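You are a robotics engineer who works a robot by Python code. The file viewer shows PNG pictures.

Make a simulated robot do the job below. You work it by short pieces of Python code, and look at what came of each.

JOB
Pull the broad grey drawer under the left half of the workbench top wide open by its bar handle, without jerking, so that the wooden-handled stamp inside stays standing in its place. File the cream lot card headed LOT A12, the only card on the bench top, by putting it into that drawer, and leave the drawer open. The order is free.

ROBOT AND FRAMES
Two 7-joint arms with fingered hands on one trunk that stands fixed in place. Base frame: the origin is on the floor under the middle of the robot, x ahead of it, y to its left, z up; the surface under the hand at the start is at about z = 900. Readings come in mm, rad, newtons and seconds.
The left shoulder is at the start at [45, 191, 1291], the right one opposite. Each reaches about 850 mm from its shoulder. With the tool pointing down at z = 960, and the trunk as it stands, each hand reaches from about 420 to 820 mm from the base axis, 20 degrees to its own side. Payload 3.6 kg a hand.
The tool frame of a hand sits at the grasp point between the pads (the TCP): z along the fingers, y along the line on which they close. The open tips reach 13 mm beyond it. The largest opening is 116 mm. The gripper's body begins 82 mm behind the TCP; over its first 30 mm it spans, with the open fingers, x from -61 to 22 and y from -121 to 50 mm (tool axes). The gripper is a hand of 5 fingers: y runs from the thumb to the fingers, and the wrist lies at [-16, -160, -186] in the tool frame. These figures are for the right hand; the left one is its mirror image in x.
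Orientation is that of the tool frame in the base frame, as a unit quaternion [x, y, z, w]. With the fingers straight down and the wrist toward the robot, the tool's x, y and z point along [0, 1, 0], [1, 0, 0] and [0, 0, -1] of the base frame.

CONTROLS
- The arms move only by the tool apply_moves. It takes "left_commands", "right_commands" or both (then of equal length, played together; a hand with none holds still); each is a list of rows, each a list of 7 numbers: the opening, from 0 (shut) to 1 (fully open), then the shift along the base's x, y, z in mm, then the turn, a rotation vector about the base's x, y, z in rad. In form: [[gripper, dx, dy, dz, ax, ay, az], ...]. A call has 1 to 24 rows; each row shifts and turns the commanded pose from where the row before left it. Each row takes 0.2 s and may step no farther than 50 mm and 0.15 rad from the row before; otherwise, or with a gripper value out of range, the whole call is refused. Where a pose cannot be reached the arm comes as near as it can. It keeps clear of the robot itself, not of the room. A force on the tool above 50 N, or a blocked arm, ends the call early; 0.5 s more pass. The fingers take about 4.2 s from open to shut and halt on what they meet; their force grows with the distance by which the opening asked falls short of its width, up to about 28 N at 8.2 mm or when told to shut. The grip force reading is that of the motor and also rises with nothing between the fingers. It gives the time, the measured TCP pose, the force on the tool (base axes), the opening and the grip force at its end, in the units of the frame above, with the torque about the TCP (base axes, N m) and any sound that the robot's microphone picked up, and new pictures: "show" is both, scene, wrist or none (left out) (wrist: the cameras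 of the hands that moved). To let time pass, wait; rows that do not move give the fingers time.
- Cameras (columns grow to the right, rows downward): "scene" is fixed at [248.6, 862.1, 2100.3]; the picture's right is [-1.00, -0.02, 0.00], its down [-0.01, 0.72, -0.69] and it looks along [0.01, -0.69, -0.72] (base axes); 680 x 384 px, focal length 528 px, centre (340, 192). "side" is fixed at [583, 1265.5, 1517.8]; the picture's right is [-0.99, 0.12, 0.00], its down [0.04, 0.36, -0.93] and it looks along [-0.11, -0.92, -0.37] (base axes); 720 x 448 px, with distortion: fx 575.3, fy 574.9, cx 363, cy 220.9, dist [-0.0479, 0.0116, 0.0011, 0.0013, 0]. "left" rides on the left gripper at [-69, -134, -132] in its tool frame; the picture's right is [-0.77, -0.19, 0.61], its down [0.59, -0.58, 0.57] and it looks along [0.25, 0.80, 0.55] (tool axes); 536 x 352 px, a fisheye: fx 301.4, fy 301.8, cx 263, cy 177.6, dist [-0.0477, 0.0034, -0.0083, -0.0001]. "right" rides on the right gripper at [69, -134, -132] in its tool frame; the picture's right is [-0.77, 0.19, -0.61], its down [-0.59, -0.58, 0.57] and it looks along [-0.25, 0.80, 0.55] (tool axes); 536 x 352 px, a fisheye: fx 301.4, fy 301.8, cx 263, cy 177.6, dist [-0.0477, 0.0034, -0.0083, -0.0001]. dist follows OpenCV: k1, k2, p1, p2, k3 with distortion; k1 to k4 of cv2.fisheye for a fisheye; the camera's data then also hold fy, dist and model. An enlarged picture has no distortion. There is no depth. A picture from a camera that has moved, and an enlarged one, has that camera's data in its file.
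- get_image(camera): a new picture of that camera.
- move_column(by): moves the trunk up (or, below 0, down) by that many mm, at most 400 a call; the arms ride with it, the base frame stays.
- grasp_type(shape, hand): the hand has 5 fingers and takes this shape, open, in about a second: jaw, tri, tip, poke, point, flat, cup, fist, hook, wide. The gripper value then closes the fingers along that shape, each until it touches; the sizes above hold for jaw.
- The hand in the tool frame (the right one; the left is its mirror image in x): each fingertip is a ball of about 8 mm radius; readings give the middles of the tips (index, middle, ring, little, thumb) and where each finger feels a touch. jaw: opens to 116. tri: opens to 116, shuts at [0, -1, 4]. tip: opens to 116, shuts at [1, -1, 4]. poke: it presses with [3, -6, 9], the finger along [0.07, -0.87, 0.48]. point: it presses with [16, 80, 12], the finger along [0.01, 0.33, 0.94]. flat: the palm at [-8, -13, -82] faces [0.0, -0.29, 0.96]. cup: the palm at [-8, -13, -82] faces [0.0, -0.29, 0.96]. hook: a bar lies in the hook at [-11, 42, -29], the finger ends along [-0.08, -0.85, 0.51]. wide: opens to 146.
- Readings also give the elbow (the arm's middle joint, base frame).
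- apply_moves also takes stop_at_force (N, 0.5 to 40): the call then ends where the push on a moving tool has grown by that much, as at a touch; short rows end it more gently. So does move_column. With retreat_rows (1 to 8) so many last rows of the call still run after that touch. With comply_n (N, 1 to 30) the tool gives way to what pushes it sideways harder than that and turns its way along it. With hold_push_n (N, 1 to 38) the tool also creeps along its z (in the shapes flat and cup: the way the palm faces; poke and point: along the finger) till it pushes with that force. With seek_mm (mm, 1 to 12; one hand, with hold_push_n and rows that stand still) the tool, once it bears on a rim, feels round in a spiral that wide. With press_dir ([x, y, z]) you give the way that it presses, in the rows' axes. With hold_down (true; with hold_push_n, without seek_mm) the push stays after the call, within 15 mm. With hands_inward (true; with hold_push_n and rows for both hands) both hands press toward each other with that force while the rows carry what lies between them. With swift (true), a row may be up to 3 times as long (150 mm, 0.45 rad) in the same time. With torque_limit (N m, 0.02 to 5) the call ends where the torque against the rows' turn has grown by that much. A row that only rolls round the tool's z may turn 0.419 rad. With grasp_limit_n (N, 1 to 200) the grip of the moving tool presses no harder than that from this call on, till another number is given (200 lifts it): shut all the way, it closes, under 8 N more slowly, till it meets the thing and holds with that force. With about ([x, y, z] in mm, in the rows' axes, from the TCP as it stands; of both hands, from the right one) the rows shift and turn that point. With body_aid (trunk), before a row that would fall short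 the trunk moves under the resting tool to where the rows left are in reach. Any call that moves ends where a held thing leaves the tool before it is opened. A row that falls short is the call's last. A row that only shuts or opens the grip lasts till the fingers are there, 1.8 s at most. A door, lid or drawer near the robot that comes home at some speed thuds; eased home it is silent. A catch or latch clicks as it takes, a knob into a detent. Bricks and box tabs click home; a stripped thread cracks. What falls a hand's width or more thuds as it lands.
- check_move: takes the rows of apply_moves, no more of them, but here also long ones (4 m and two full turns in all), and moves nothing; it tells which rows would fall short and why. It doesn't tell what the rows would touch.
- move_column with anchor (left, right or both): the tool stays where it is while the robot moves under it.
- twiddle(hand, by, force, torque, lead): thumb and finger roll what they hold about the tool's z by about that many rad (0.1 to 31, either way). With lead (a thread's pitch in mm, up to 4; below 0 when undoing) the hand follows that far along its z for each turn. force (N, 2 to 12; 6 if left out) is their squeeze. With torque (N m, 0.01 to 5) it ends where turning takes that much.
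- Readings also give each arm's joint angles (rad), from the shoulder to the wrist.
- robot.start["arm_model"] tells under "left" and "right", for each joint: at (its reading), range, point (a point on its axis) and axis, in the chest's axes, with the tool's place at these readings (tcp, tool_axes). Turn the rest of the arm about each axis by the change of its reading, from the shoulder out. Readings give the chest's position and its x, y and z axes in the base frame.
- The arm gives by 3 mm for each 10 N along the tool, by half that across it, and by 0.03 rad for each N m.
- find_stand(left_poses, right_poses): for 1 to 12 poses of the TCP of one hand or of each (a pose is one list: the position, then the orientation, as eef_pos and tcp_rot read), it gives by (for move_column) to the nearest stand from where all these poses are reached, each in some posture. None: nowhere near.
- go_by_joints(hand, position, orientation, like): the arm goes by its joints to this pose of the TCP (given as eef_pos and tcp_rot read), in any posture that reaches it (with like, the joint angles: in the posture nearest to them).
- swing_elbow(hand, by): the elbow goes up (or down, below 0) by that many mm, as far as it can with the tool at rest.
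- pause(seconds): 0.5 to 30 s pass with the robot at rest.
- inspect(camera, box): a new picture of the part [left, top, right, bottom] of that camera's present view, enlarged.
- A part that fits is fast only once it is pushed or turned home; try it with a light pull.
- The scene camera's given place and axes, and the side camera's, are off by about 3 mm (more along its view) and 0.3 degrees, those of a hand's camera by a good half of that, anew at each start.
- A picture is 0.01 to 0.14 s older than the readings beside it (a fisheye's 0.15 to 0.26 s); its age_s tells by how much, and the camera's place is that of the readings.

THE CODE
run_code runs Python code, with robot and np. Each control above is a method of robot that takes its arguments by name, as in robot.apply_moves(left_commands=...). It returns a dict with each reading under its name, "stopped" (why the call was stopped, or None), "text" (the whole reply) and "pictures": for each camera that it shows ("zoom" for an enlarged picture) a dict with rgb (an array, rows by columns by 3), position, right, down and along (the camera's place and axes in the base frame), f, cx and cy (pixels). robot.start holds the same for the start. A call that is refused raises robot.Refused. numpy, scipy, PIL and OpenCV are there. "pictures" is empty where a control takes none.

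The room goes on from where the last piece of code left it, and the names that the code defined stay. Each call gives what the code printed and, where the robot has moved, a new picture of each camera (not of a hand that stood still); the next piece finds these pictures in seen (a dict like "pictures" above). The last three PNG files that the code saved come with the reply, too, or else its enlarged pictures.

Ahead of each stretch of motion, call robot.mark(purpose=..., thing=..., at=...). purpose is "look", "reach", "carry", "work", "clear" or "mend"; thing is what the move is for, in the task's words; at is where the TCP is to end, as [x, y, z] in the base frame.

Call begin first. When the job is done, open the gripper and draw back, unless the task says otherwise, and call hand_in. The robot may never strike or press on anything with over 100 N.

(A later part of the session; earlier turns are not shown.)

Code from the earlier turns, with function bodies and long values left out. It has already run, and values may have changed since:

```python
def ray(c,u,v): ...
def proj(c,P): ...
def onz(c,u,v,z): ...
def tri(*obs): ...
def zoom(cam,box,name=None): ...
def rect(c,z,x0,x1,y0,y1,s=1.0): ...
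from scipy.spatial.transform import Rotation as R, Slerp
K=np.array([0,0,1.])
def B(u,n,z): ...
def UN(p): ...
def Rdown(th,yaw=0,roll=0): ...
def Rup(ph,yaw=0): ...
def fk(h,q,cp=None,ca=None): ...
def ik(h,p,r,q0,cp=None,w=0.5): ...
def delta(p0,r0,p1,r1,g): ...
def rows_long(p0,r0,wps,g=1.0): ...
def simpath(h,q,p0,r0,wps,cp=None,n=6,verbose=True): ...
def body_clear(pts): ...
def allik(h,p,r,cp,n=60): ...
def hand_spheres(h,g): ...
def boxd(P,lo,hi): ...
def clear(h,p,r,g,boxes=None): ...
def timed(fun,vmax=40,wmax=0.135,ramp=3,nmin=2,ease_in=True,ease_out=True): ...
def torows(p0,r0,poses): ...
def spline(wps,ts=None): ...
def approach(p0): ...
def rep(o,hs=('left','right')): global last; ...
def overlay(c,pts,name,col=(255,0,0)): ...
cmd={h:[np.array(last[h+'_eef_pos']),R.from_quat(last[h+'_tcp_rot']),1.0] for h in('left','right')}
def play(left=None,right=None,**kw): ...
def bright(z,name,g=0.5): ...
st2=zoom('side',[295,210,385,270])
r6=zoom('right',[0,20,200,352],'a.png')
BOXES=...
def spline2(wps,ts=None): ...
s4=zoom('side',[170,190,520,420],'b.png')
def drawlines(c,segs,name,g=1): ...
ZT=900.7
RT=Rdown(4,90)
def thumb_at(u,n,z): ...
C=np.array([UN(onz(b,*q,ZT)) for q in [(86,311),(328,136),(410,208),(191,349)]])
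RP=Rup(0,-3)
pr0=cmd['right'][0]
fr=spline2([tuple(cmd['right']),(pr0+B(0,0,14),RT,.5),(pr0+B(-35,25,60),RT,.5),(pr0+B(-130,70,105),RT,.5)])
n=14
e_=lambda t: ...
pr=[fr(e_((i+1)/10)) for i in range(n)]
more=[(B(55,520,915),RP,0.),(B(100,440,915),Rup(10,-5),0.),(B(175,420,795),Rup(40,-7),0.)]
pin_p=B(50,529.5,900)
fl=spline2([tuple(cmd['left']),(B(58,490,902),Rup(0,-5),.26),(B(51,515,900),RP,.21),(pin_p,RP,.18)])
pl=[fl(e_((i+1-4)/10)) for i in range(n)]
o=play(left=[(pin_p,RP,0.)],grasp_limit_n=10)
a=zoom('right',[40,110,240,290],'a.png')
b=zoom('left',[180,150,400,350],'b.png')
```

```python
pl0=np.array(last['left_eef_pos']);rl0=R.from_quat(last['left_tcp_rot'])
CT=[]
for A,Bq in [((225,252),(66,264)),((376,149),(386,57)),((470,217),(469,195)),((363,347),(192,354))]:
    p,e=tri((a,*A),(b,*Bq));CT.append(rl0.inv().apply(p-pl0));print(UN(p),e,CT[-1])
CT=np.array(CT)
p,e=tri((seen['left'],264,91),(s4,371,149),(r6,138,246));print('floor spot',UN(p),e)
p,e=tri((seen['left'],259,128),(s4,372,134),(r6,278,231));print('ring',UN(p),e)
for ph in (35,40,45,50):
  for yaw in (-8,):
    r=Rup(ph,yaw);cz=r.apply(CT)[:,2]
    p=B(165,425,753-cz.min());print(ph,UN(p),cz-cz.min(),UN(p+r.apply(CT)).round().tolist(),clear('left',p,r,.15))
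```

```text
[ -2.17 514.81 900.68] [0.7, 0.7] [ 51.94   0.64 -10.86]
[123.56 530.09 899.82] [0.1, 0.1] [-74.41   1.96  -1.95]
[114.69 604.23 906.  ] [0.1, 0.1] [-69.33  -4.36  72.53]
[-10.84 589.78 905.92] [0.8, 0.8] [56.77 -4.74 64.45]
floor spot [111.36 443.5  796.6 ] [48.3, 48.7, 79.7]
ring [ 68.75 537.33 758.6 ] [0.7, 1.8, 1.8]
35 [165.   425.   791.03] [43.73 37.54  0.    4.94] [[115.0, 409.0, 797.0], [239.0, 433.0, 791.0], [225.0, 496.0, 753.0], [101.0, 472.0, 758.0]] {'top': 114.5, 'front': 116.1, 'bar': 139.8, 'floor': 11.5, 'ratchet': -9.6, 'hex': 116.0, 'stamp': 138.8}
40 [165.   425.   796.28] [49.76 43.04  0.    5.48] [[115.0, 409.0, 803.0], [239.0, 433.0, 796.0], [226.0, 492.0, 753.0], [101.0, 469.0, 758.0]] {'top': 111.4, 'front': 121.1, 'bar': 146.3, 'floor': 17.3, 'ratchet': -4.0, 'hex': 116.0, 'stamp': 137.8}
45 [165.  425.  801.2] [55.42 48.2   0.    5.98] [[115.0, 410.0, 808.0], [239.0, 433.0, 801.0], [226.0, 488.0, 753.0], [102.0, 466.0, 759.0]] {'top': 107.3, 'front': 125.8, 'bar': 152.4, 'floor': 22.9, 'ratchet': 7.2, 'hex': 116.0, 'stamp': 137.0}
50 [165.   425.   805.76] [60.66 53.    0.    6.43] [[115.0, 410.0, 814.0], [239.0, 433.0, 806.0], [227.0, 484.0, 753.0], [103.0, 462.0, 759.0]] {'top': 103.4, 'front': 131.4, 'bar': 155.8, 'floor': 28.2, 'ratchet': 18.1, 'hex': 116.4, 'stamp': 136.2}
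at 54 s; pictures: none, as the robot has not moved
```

```python
p,e=tri((seen['left'],264,91),(s4,371,149),(a,254,284));print('floor spot',UN(p),e)
p,e=tri((seen['left'],264,91),(s4,371,149));print('floor spot',UN(p),e)
ZF=750.5
r=Rup(45,-8)
ax=np.cross(r.apply(CT[2]-CT[3]),K);ax/=np.linalg.norm(ax)
d=r.apply(CT[2]-CT[3]);RD=R.from_rotvec(-ax*np.arcsin(d[2]/np.linalg.norm(d)))*r
PD=B(178,452,ZF+2-RD.apply(CT)[:,2].min());print(UN(PD),UN(PD+RD.apply(CT)))
wp=[tuple(cmd['left']),(B(54,512,908),RP,0.),(B(85,455,905),Rup(8,-4),0.),(B(145,437,862),Rup(30,-7),0.),(B(175,449,820),RD,0.),(PD,RD,0.)]
pc_=timed(spline2(wp),vmax=20,wmax=.1,ramp=4);print(len(pc_))
g=np.array([CT[0]+(CT[1]-CT[0])*i+(CT[3]-CT[0])*j for i in np.linspace(0,1,9) for j in np.linspace(0,1,9)])
for p,r,_ in pc_:
    P=UN(p+r.apply(g));print(UN(p).round(),{k:round(boxd(P,*v).min()) for k,v in BOXES.items() if k in('top','hex','stamp')},min(clear('left',p,r,0).items(),key=lambda x:x[1]))
print(robot.check_move(left_commands=torows(*cmd['left'][:2],pc_))['text'])
```

```text
floor spot [ 98.66 513.82 749.89] [0.7, 0.8, 0.8]
floor spot [ 99.27 512.76 750.94] [0.4, 0.4]
[178.   452.   797.26] [[127.42 436.67 802.  ]
 [251.99 459.6  800.77]
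 [241.25 515.89 752.5 ]
 [117.   492.92 752.5 ]]
16
[ 51. 526. 902.] {'top': 1, 'hex': 210, 'stamp': 59} ('top', 6.7)
[ 53. 517. 907.] {'top': 7, 'hex': 211, 'stamp': 64} ('top', 15.7)
[ 57. 503. 908.] {'top': 9, 'hex': 207, 'stamp': 66} ('top', 30.6)
[ 64. 485. 907.] {'top': 8, 'hex': 202, 'stamp': 65} ('top', 47.9)
[ 73. 469. 907.] {'top': 5, 'hex': 194, 'stamp': 67} ('top', 64.9)
[ 85. 455. 905.] {'top': 15, 'hex': 183, 'stamp': 70} ('top', 79.0)
[101. 447. 898.] {'top': 23, 'hex': 167, 'stamp': 69} ('ratchet', 78.4)
[116. 442. 888.] {'top': 28, 'hex': 147, 'stamp': 69} ('ratchet', 70.1)
[130. 439. 876.] {'top': 35, 'hex': 126, 'stamp': 72} ('ratchet', 62.6)
[143. 437. 864.] {'top': 48, 'hex': 106, 'stamp': 78} ('ratchet', 55.3)
[154. 439. 852.] {'top': 61, 'hex': 89, 'stamp': 81} ('ratchet', 49.9)
[164. 442. 841.] {'top': 73, 'hex': 74, 'stamp': 83} ('ratchet', 45.6)
[173. 448. 826.] {'top': 85, 'hex': 61, 'stamp': 83} ('ratchet', 38.8)
[177. 450. 811.] {'top': 95, 'hex': 54, 'stamp': 81} ('ratchet', 29.4)
[178. 452. 801.] {'top': 102, 'hex': 51, 'stamp': 80} ('ratchet', 24.2)
[178. 452. 797.] {'top': 104, 'hex': 50, 'stamp': 80} ('ratchet', 22.9)
every row is in reach
left fingertips at the last pose, as now bent (base frame): [[449.0, -186.0, 791.0], [434.0, -196.0, 789.0], [420.0, -206.0, 792.0], [398.0, -206.0, 803.0], [447.0, -198.0, 802.0]]
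at 54 s; pictures: scene, side
```

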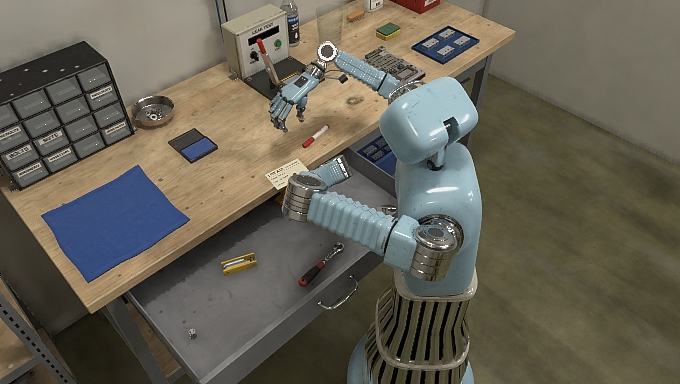

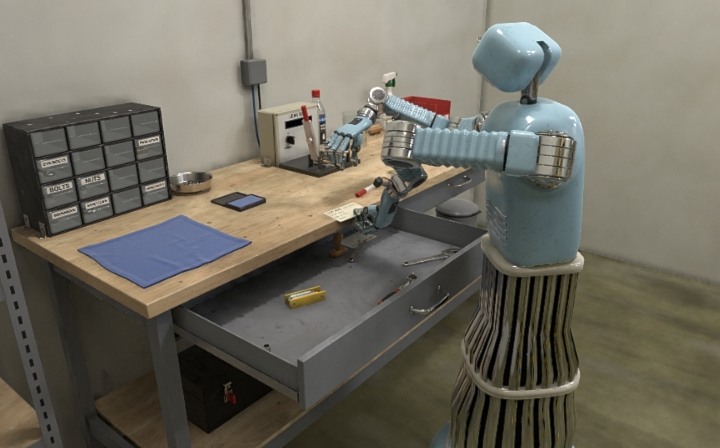

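```python
wp=[tuple(cmd['left']),(B(54,512,910),RP,0.),(B(85,455,908),Rup(7,-4),0.),(B(145,439,862),Rup(30,-7),0.),(B(175,449,820),RD,0.),(PD,RD,0.)]
pc_=timed(spline2(wp),vmax=20,wmax=.1,ramp=4)
robot.mark(purpose='carry',thing='cream lot card LOT A12, into the open drawer',at=[float(x) for x in PD])
o=play(left=pc_)
a=zoom('right',[40,60,240,240],'a.png');b=zoom('left',[180,150,400,350],'b.png');c=zoom('side',[280,220,420,320],'c.png')
```

```text
left miss [ 0.05 -3.27 -1.26] rot 0.002
t 58.0 stopped None chest [28.3, -0.4, 1188.3]
left UN [178.05 448.73 796.  ] F [ 0.57  0.57 -0.1 ] M [ 0.02 -0.05 -0.01] gap 0.5 gf 10.3 q [1.688, -0.009, -1.766, 1.155, 1.693, -1.164, -2.587] elb [352.8, 59.8, 1170.2]
   tips [[-7.0, 6.8, 3.6], [10.5, 6.8, 4.3], [26.7, 5.7, 0.4], [43.3, 6.3, -16.8], [0.4, -5.9, 2.2]]
   left_touch [[-9.6, 0.7, 3.5], [9.7, 0.2, 2.8], [26.2, -1.5, -0.7], None, [-0.2, 0.0, 2.2]]
   left joints allow a turn about the tool's z of [0.524, -3.316]
at 58 s; pictures: scene, left, side, a.png, b.png, c.png
```

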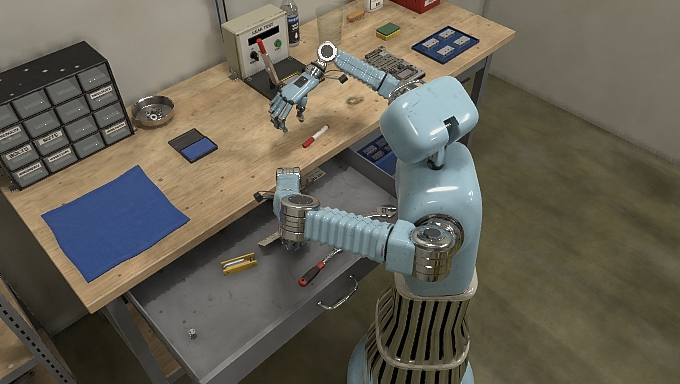

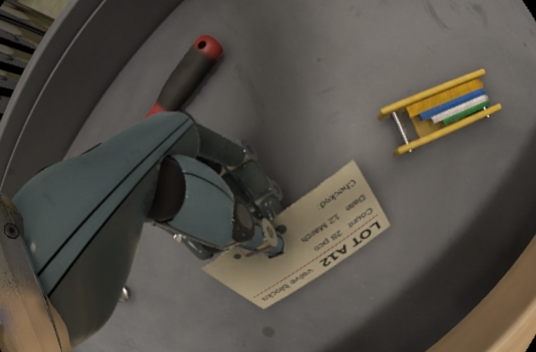

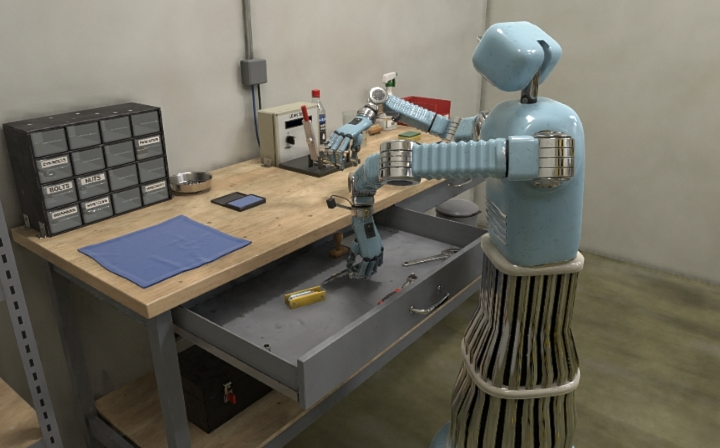

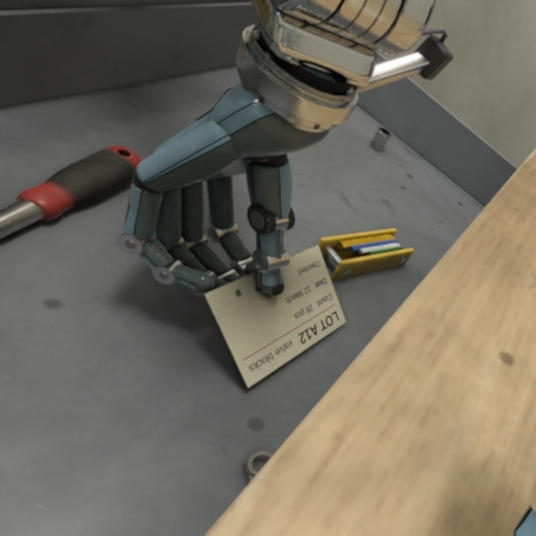

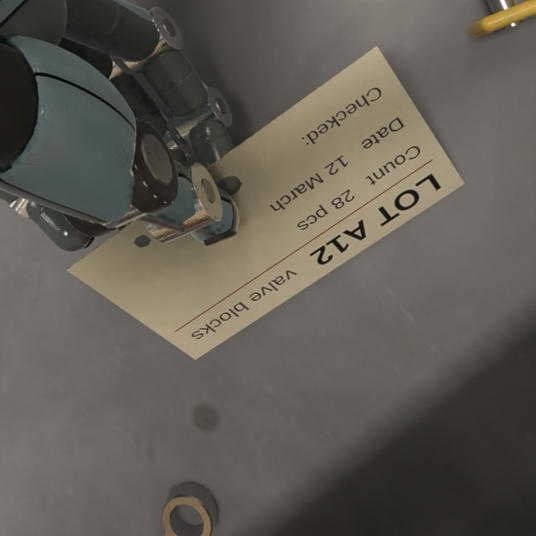

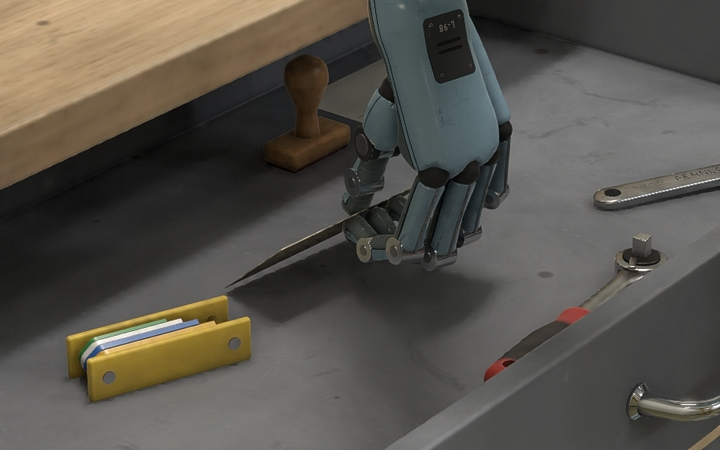

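```python
P1=PD+B(0,-36,14)
robot.mark(purpose='clear',thing='cream lot card LOT A12',at=[float(x) for x in P1])
pw=timed(spline2([(PD,RD,.2),(PD+B(0,-18,3),RD,.2),(P1,RD,.2)]),vmax=9,ramp=2)
print([min(clear('left',*p).items(),key=lambda x:x[1]) for p in pw])
o=play(left=[(PD,RD,.2)]+pw)
print(o['text'][:200])
a=zoom('right',[40,60,240,240],'a.png');c=zoom('side',[280,220,420,320],'c.png')
```

```text
[('ratchet', 14.9), ('ratchet', 9.0), ('ratchet', 5.5), ('ratchet', 7.5), ('ratchet', 12.2), ('ratchet', 14.3)]
left miss [ 0.97 -1.71  2.24] rot 0.002
t 60.5 stopped None chest [28.4, -1.7, 1186.4]
left UN [178.97 414.29 813.5 ] F [ 0.57 -0.28 -0.7 ] M [ 0.03 -0.01 -0.03] gap 15.7 gf 0.0 q [1.745, 0.098, -1.787, 1.4, 1.677, -1.124, -2.449] elb [365.6, 83.4, 1197.2]
   tips [[-9.5, 20.3, 3.5], [10.1, 19.3, 3.9], [26.9, 20.4, 0.1], [43.9, 22.2, -15.9], [0.2, -18.1, 5.0]]
   left joints allow a turn about the tool's z of [0.524, -3.491]
time_s: 60.5
left_eef_pos: [419.5, -166.4, 813.5]
left_tcp_rot: [-0.285, 0.878, -0.357, 0.143]
left_ft_force: [0.2, 0.6, -0.7]
left_moment: [0.01, 0.03, -0.03]
left_finger_gap: 15.7
left_grip_force: 0
at 61 s; pictures: scene, left, side, a.png, c.png
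```

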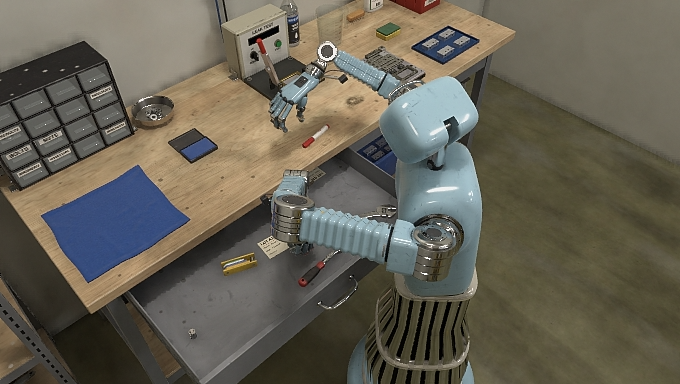

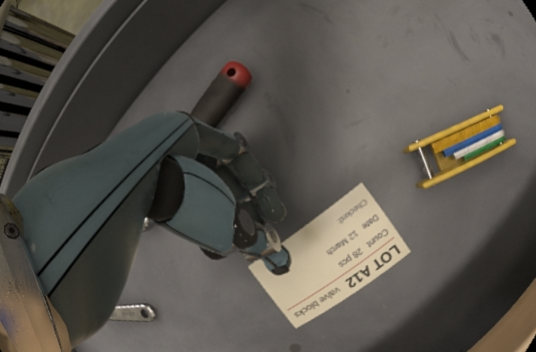

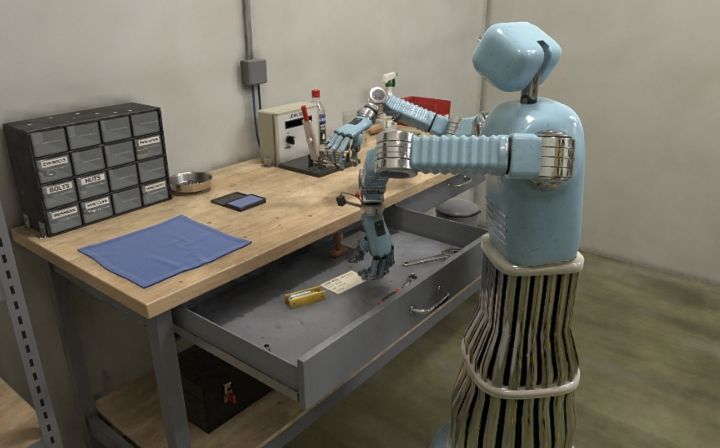

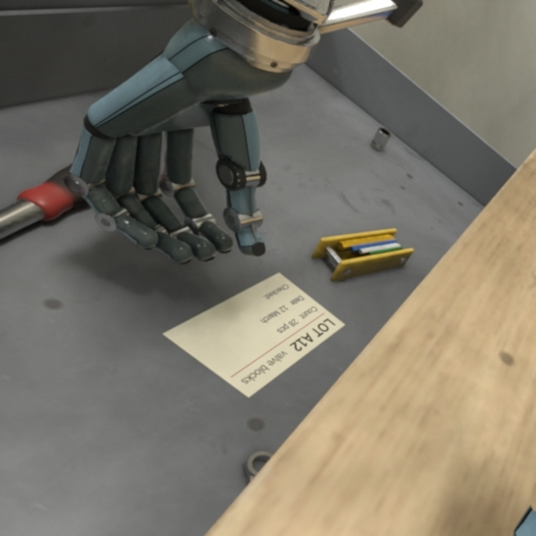

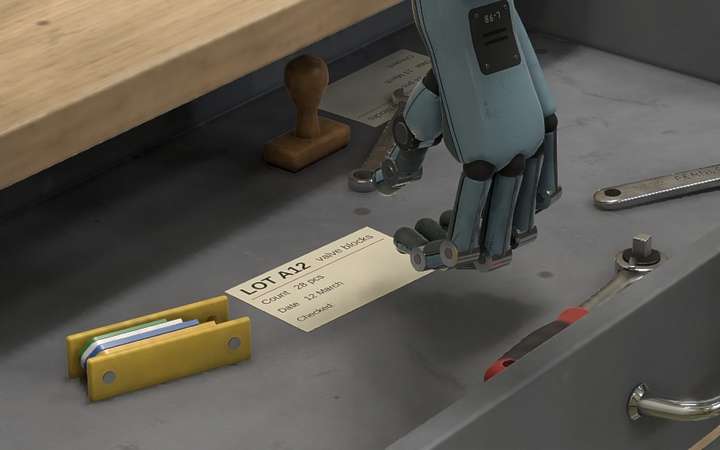

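```python
P2=B(215,405,1010);R2=Rup(25,-10)
pu=timed(spline2([tuple(cmd['left']),(B(186,413,880),Rup(41,-8),.38),(P2,R2,.9)]),vmax=25,ramp=3)
print(len(pu),min(min(clear('left',*p).values()) for p in pu),clear('left',*pu[-1]))
t=robot.check_move(left_commands=torows(*cmd['left'][:2],pu))['text'];print(t)
if t.startswith('every'):
    robot.mark(purpose='clear',thing='grey drawer and lot card',at=[float(x) for x in P2])
    o=play(left=pu)
    f4=zoom('side',[170,190,520,420],'a.png');f3=zoom('scene',[120,130,420,384],'b.png')
    # stamp place relative to the drawer: now vs. first sighting (drawer then 57 mm less open)
    print('stamp corner now',UN(onz(f4,343,132,752)),'first seen',UN(onz(st2,222,329,752)))
```

```text
17 19.6 {'top': 161.1, 'front': 150.7, 'bar': 201.8, 'floor': 190.3, 'ratchet': 166.6, 'hex': 179.5, 'stamp': 235.1}
every row is in reach
left fingertips at the last pose, as now bent (base frame): [[441.0, -124.0, 991.0], [426.0, -135.0, 992.0], [410.0, -142.0, 992.0], [387.0, -139.0, 997.0], [444.0, -144.0, 1027.0]]
left miss [ 0.95 -2.23  0.7 ] rot 0.003
t 65.3 stopped None chest [28.4, -1.5, 1186.4]
left UN [ 215.95  402.77 1010.7 ] F [0.35 0.21 0.5 ] M [ 0.03 -0.01  0.  ] gap 103.8 gf 0.0 q [1.976, 0.627, -1.583, 1.958, 1.63, -1.026, -2.344] elb [362.9, 218.6, 1320.7]
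   tips [[-9.1, 58.6, 4.9], [8.8, 59.7, 5.1], [27.6, 60.3, 0.5], [43.5, 61.2, -16.0], [-0.4, -60.6, 2.8]]
   left joints allow a turn about the tool's z of [1.222, -3.491]
stamp corner now [ 80.72 585.63 752.  ] first seen [ 85.32 640.21 752.  ]
at 65 s; pictures: scene, left, side, a.png, b.png
```

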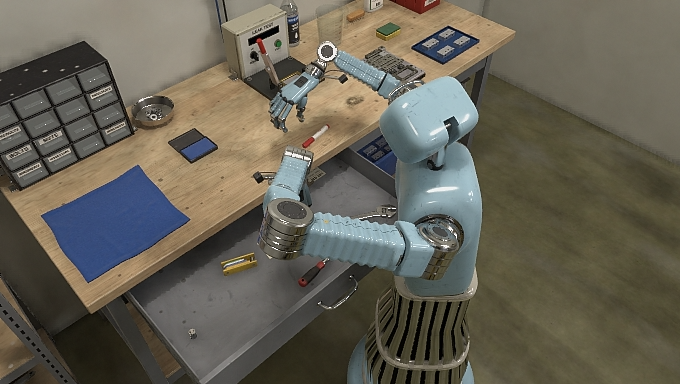

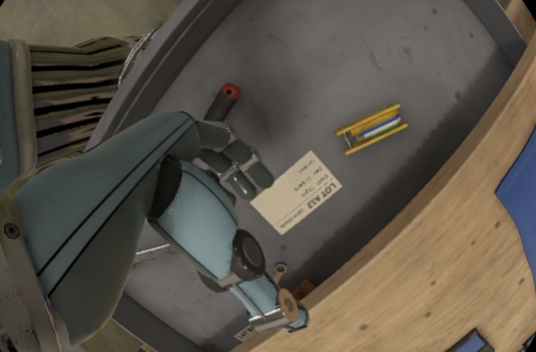

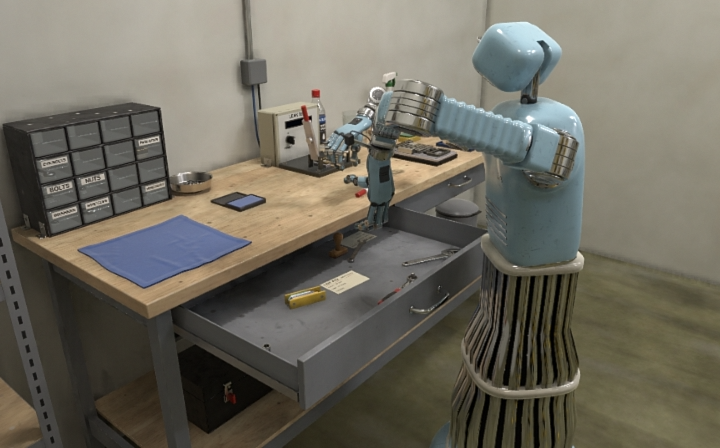

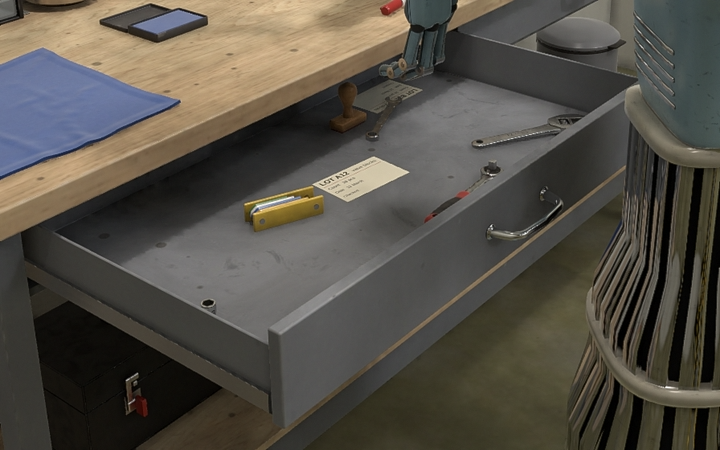

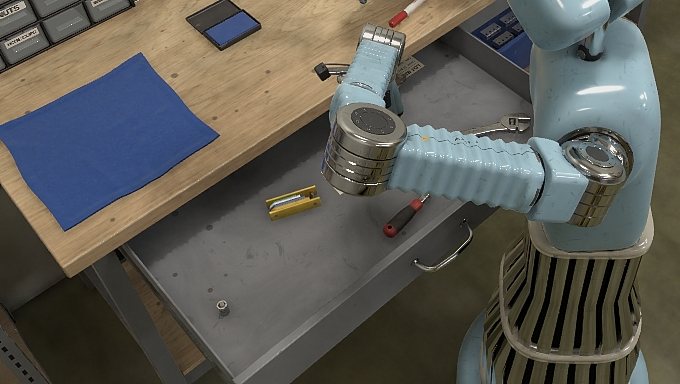

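Request:
hand_in()

```text
Handed in.
```

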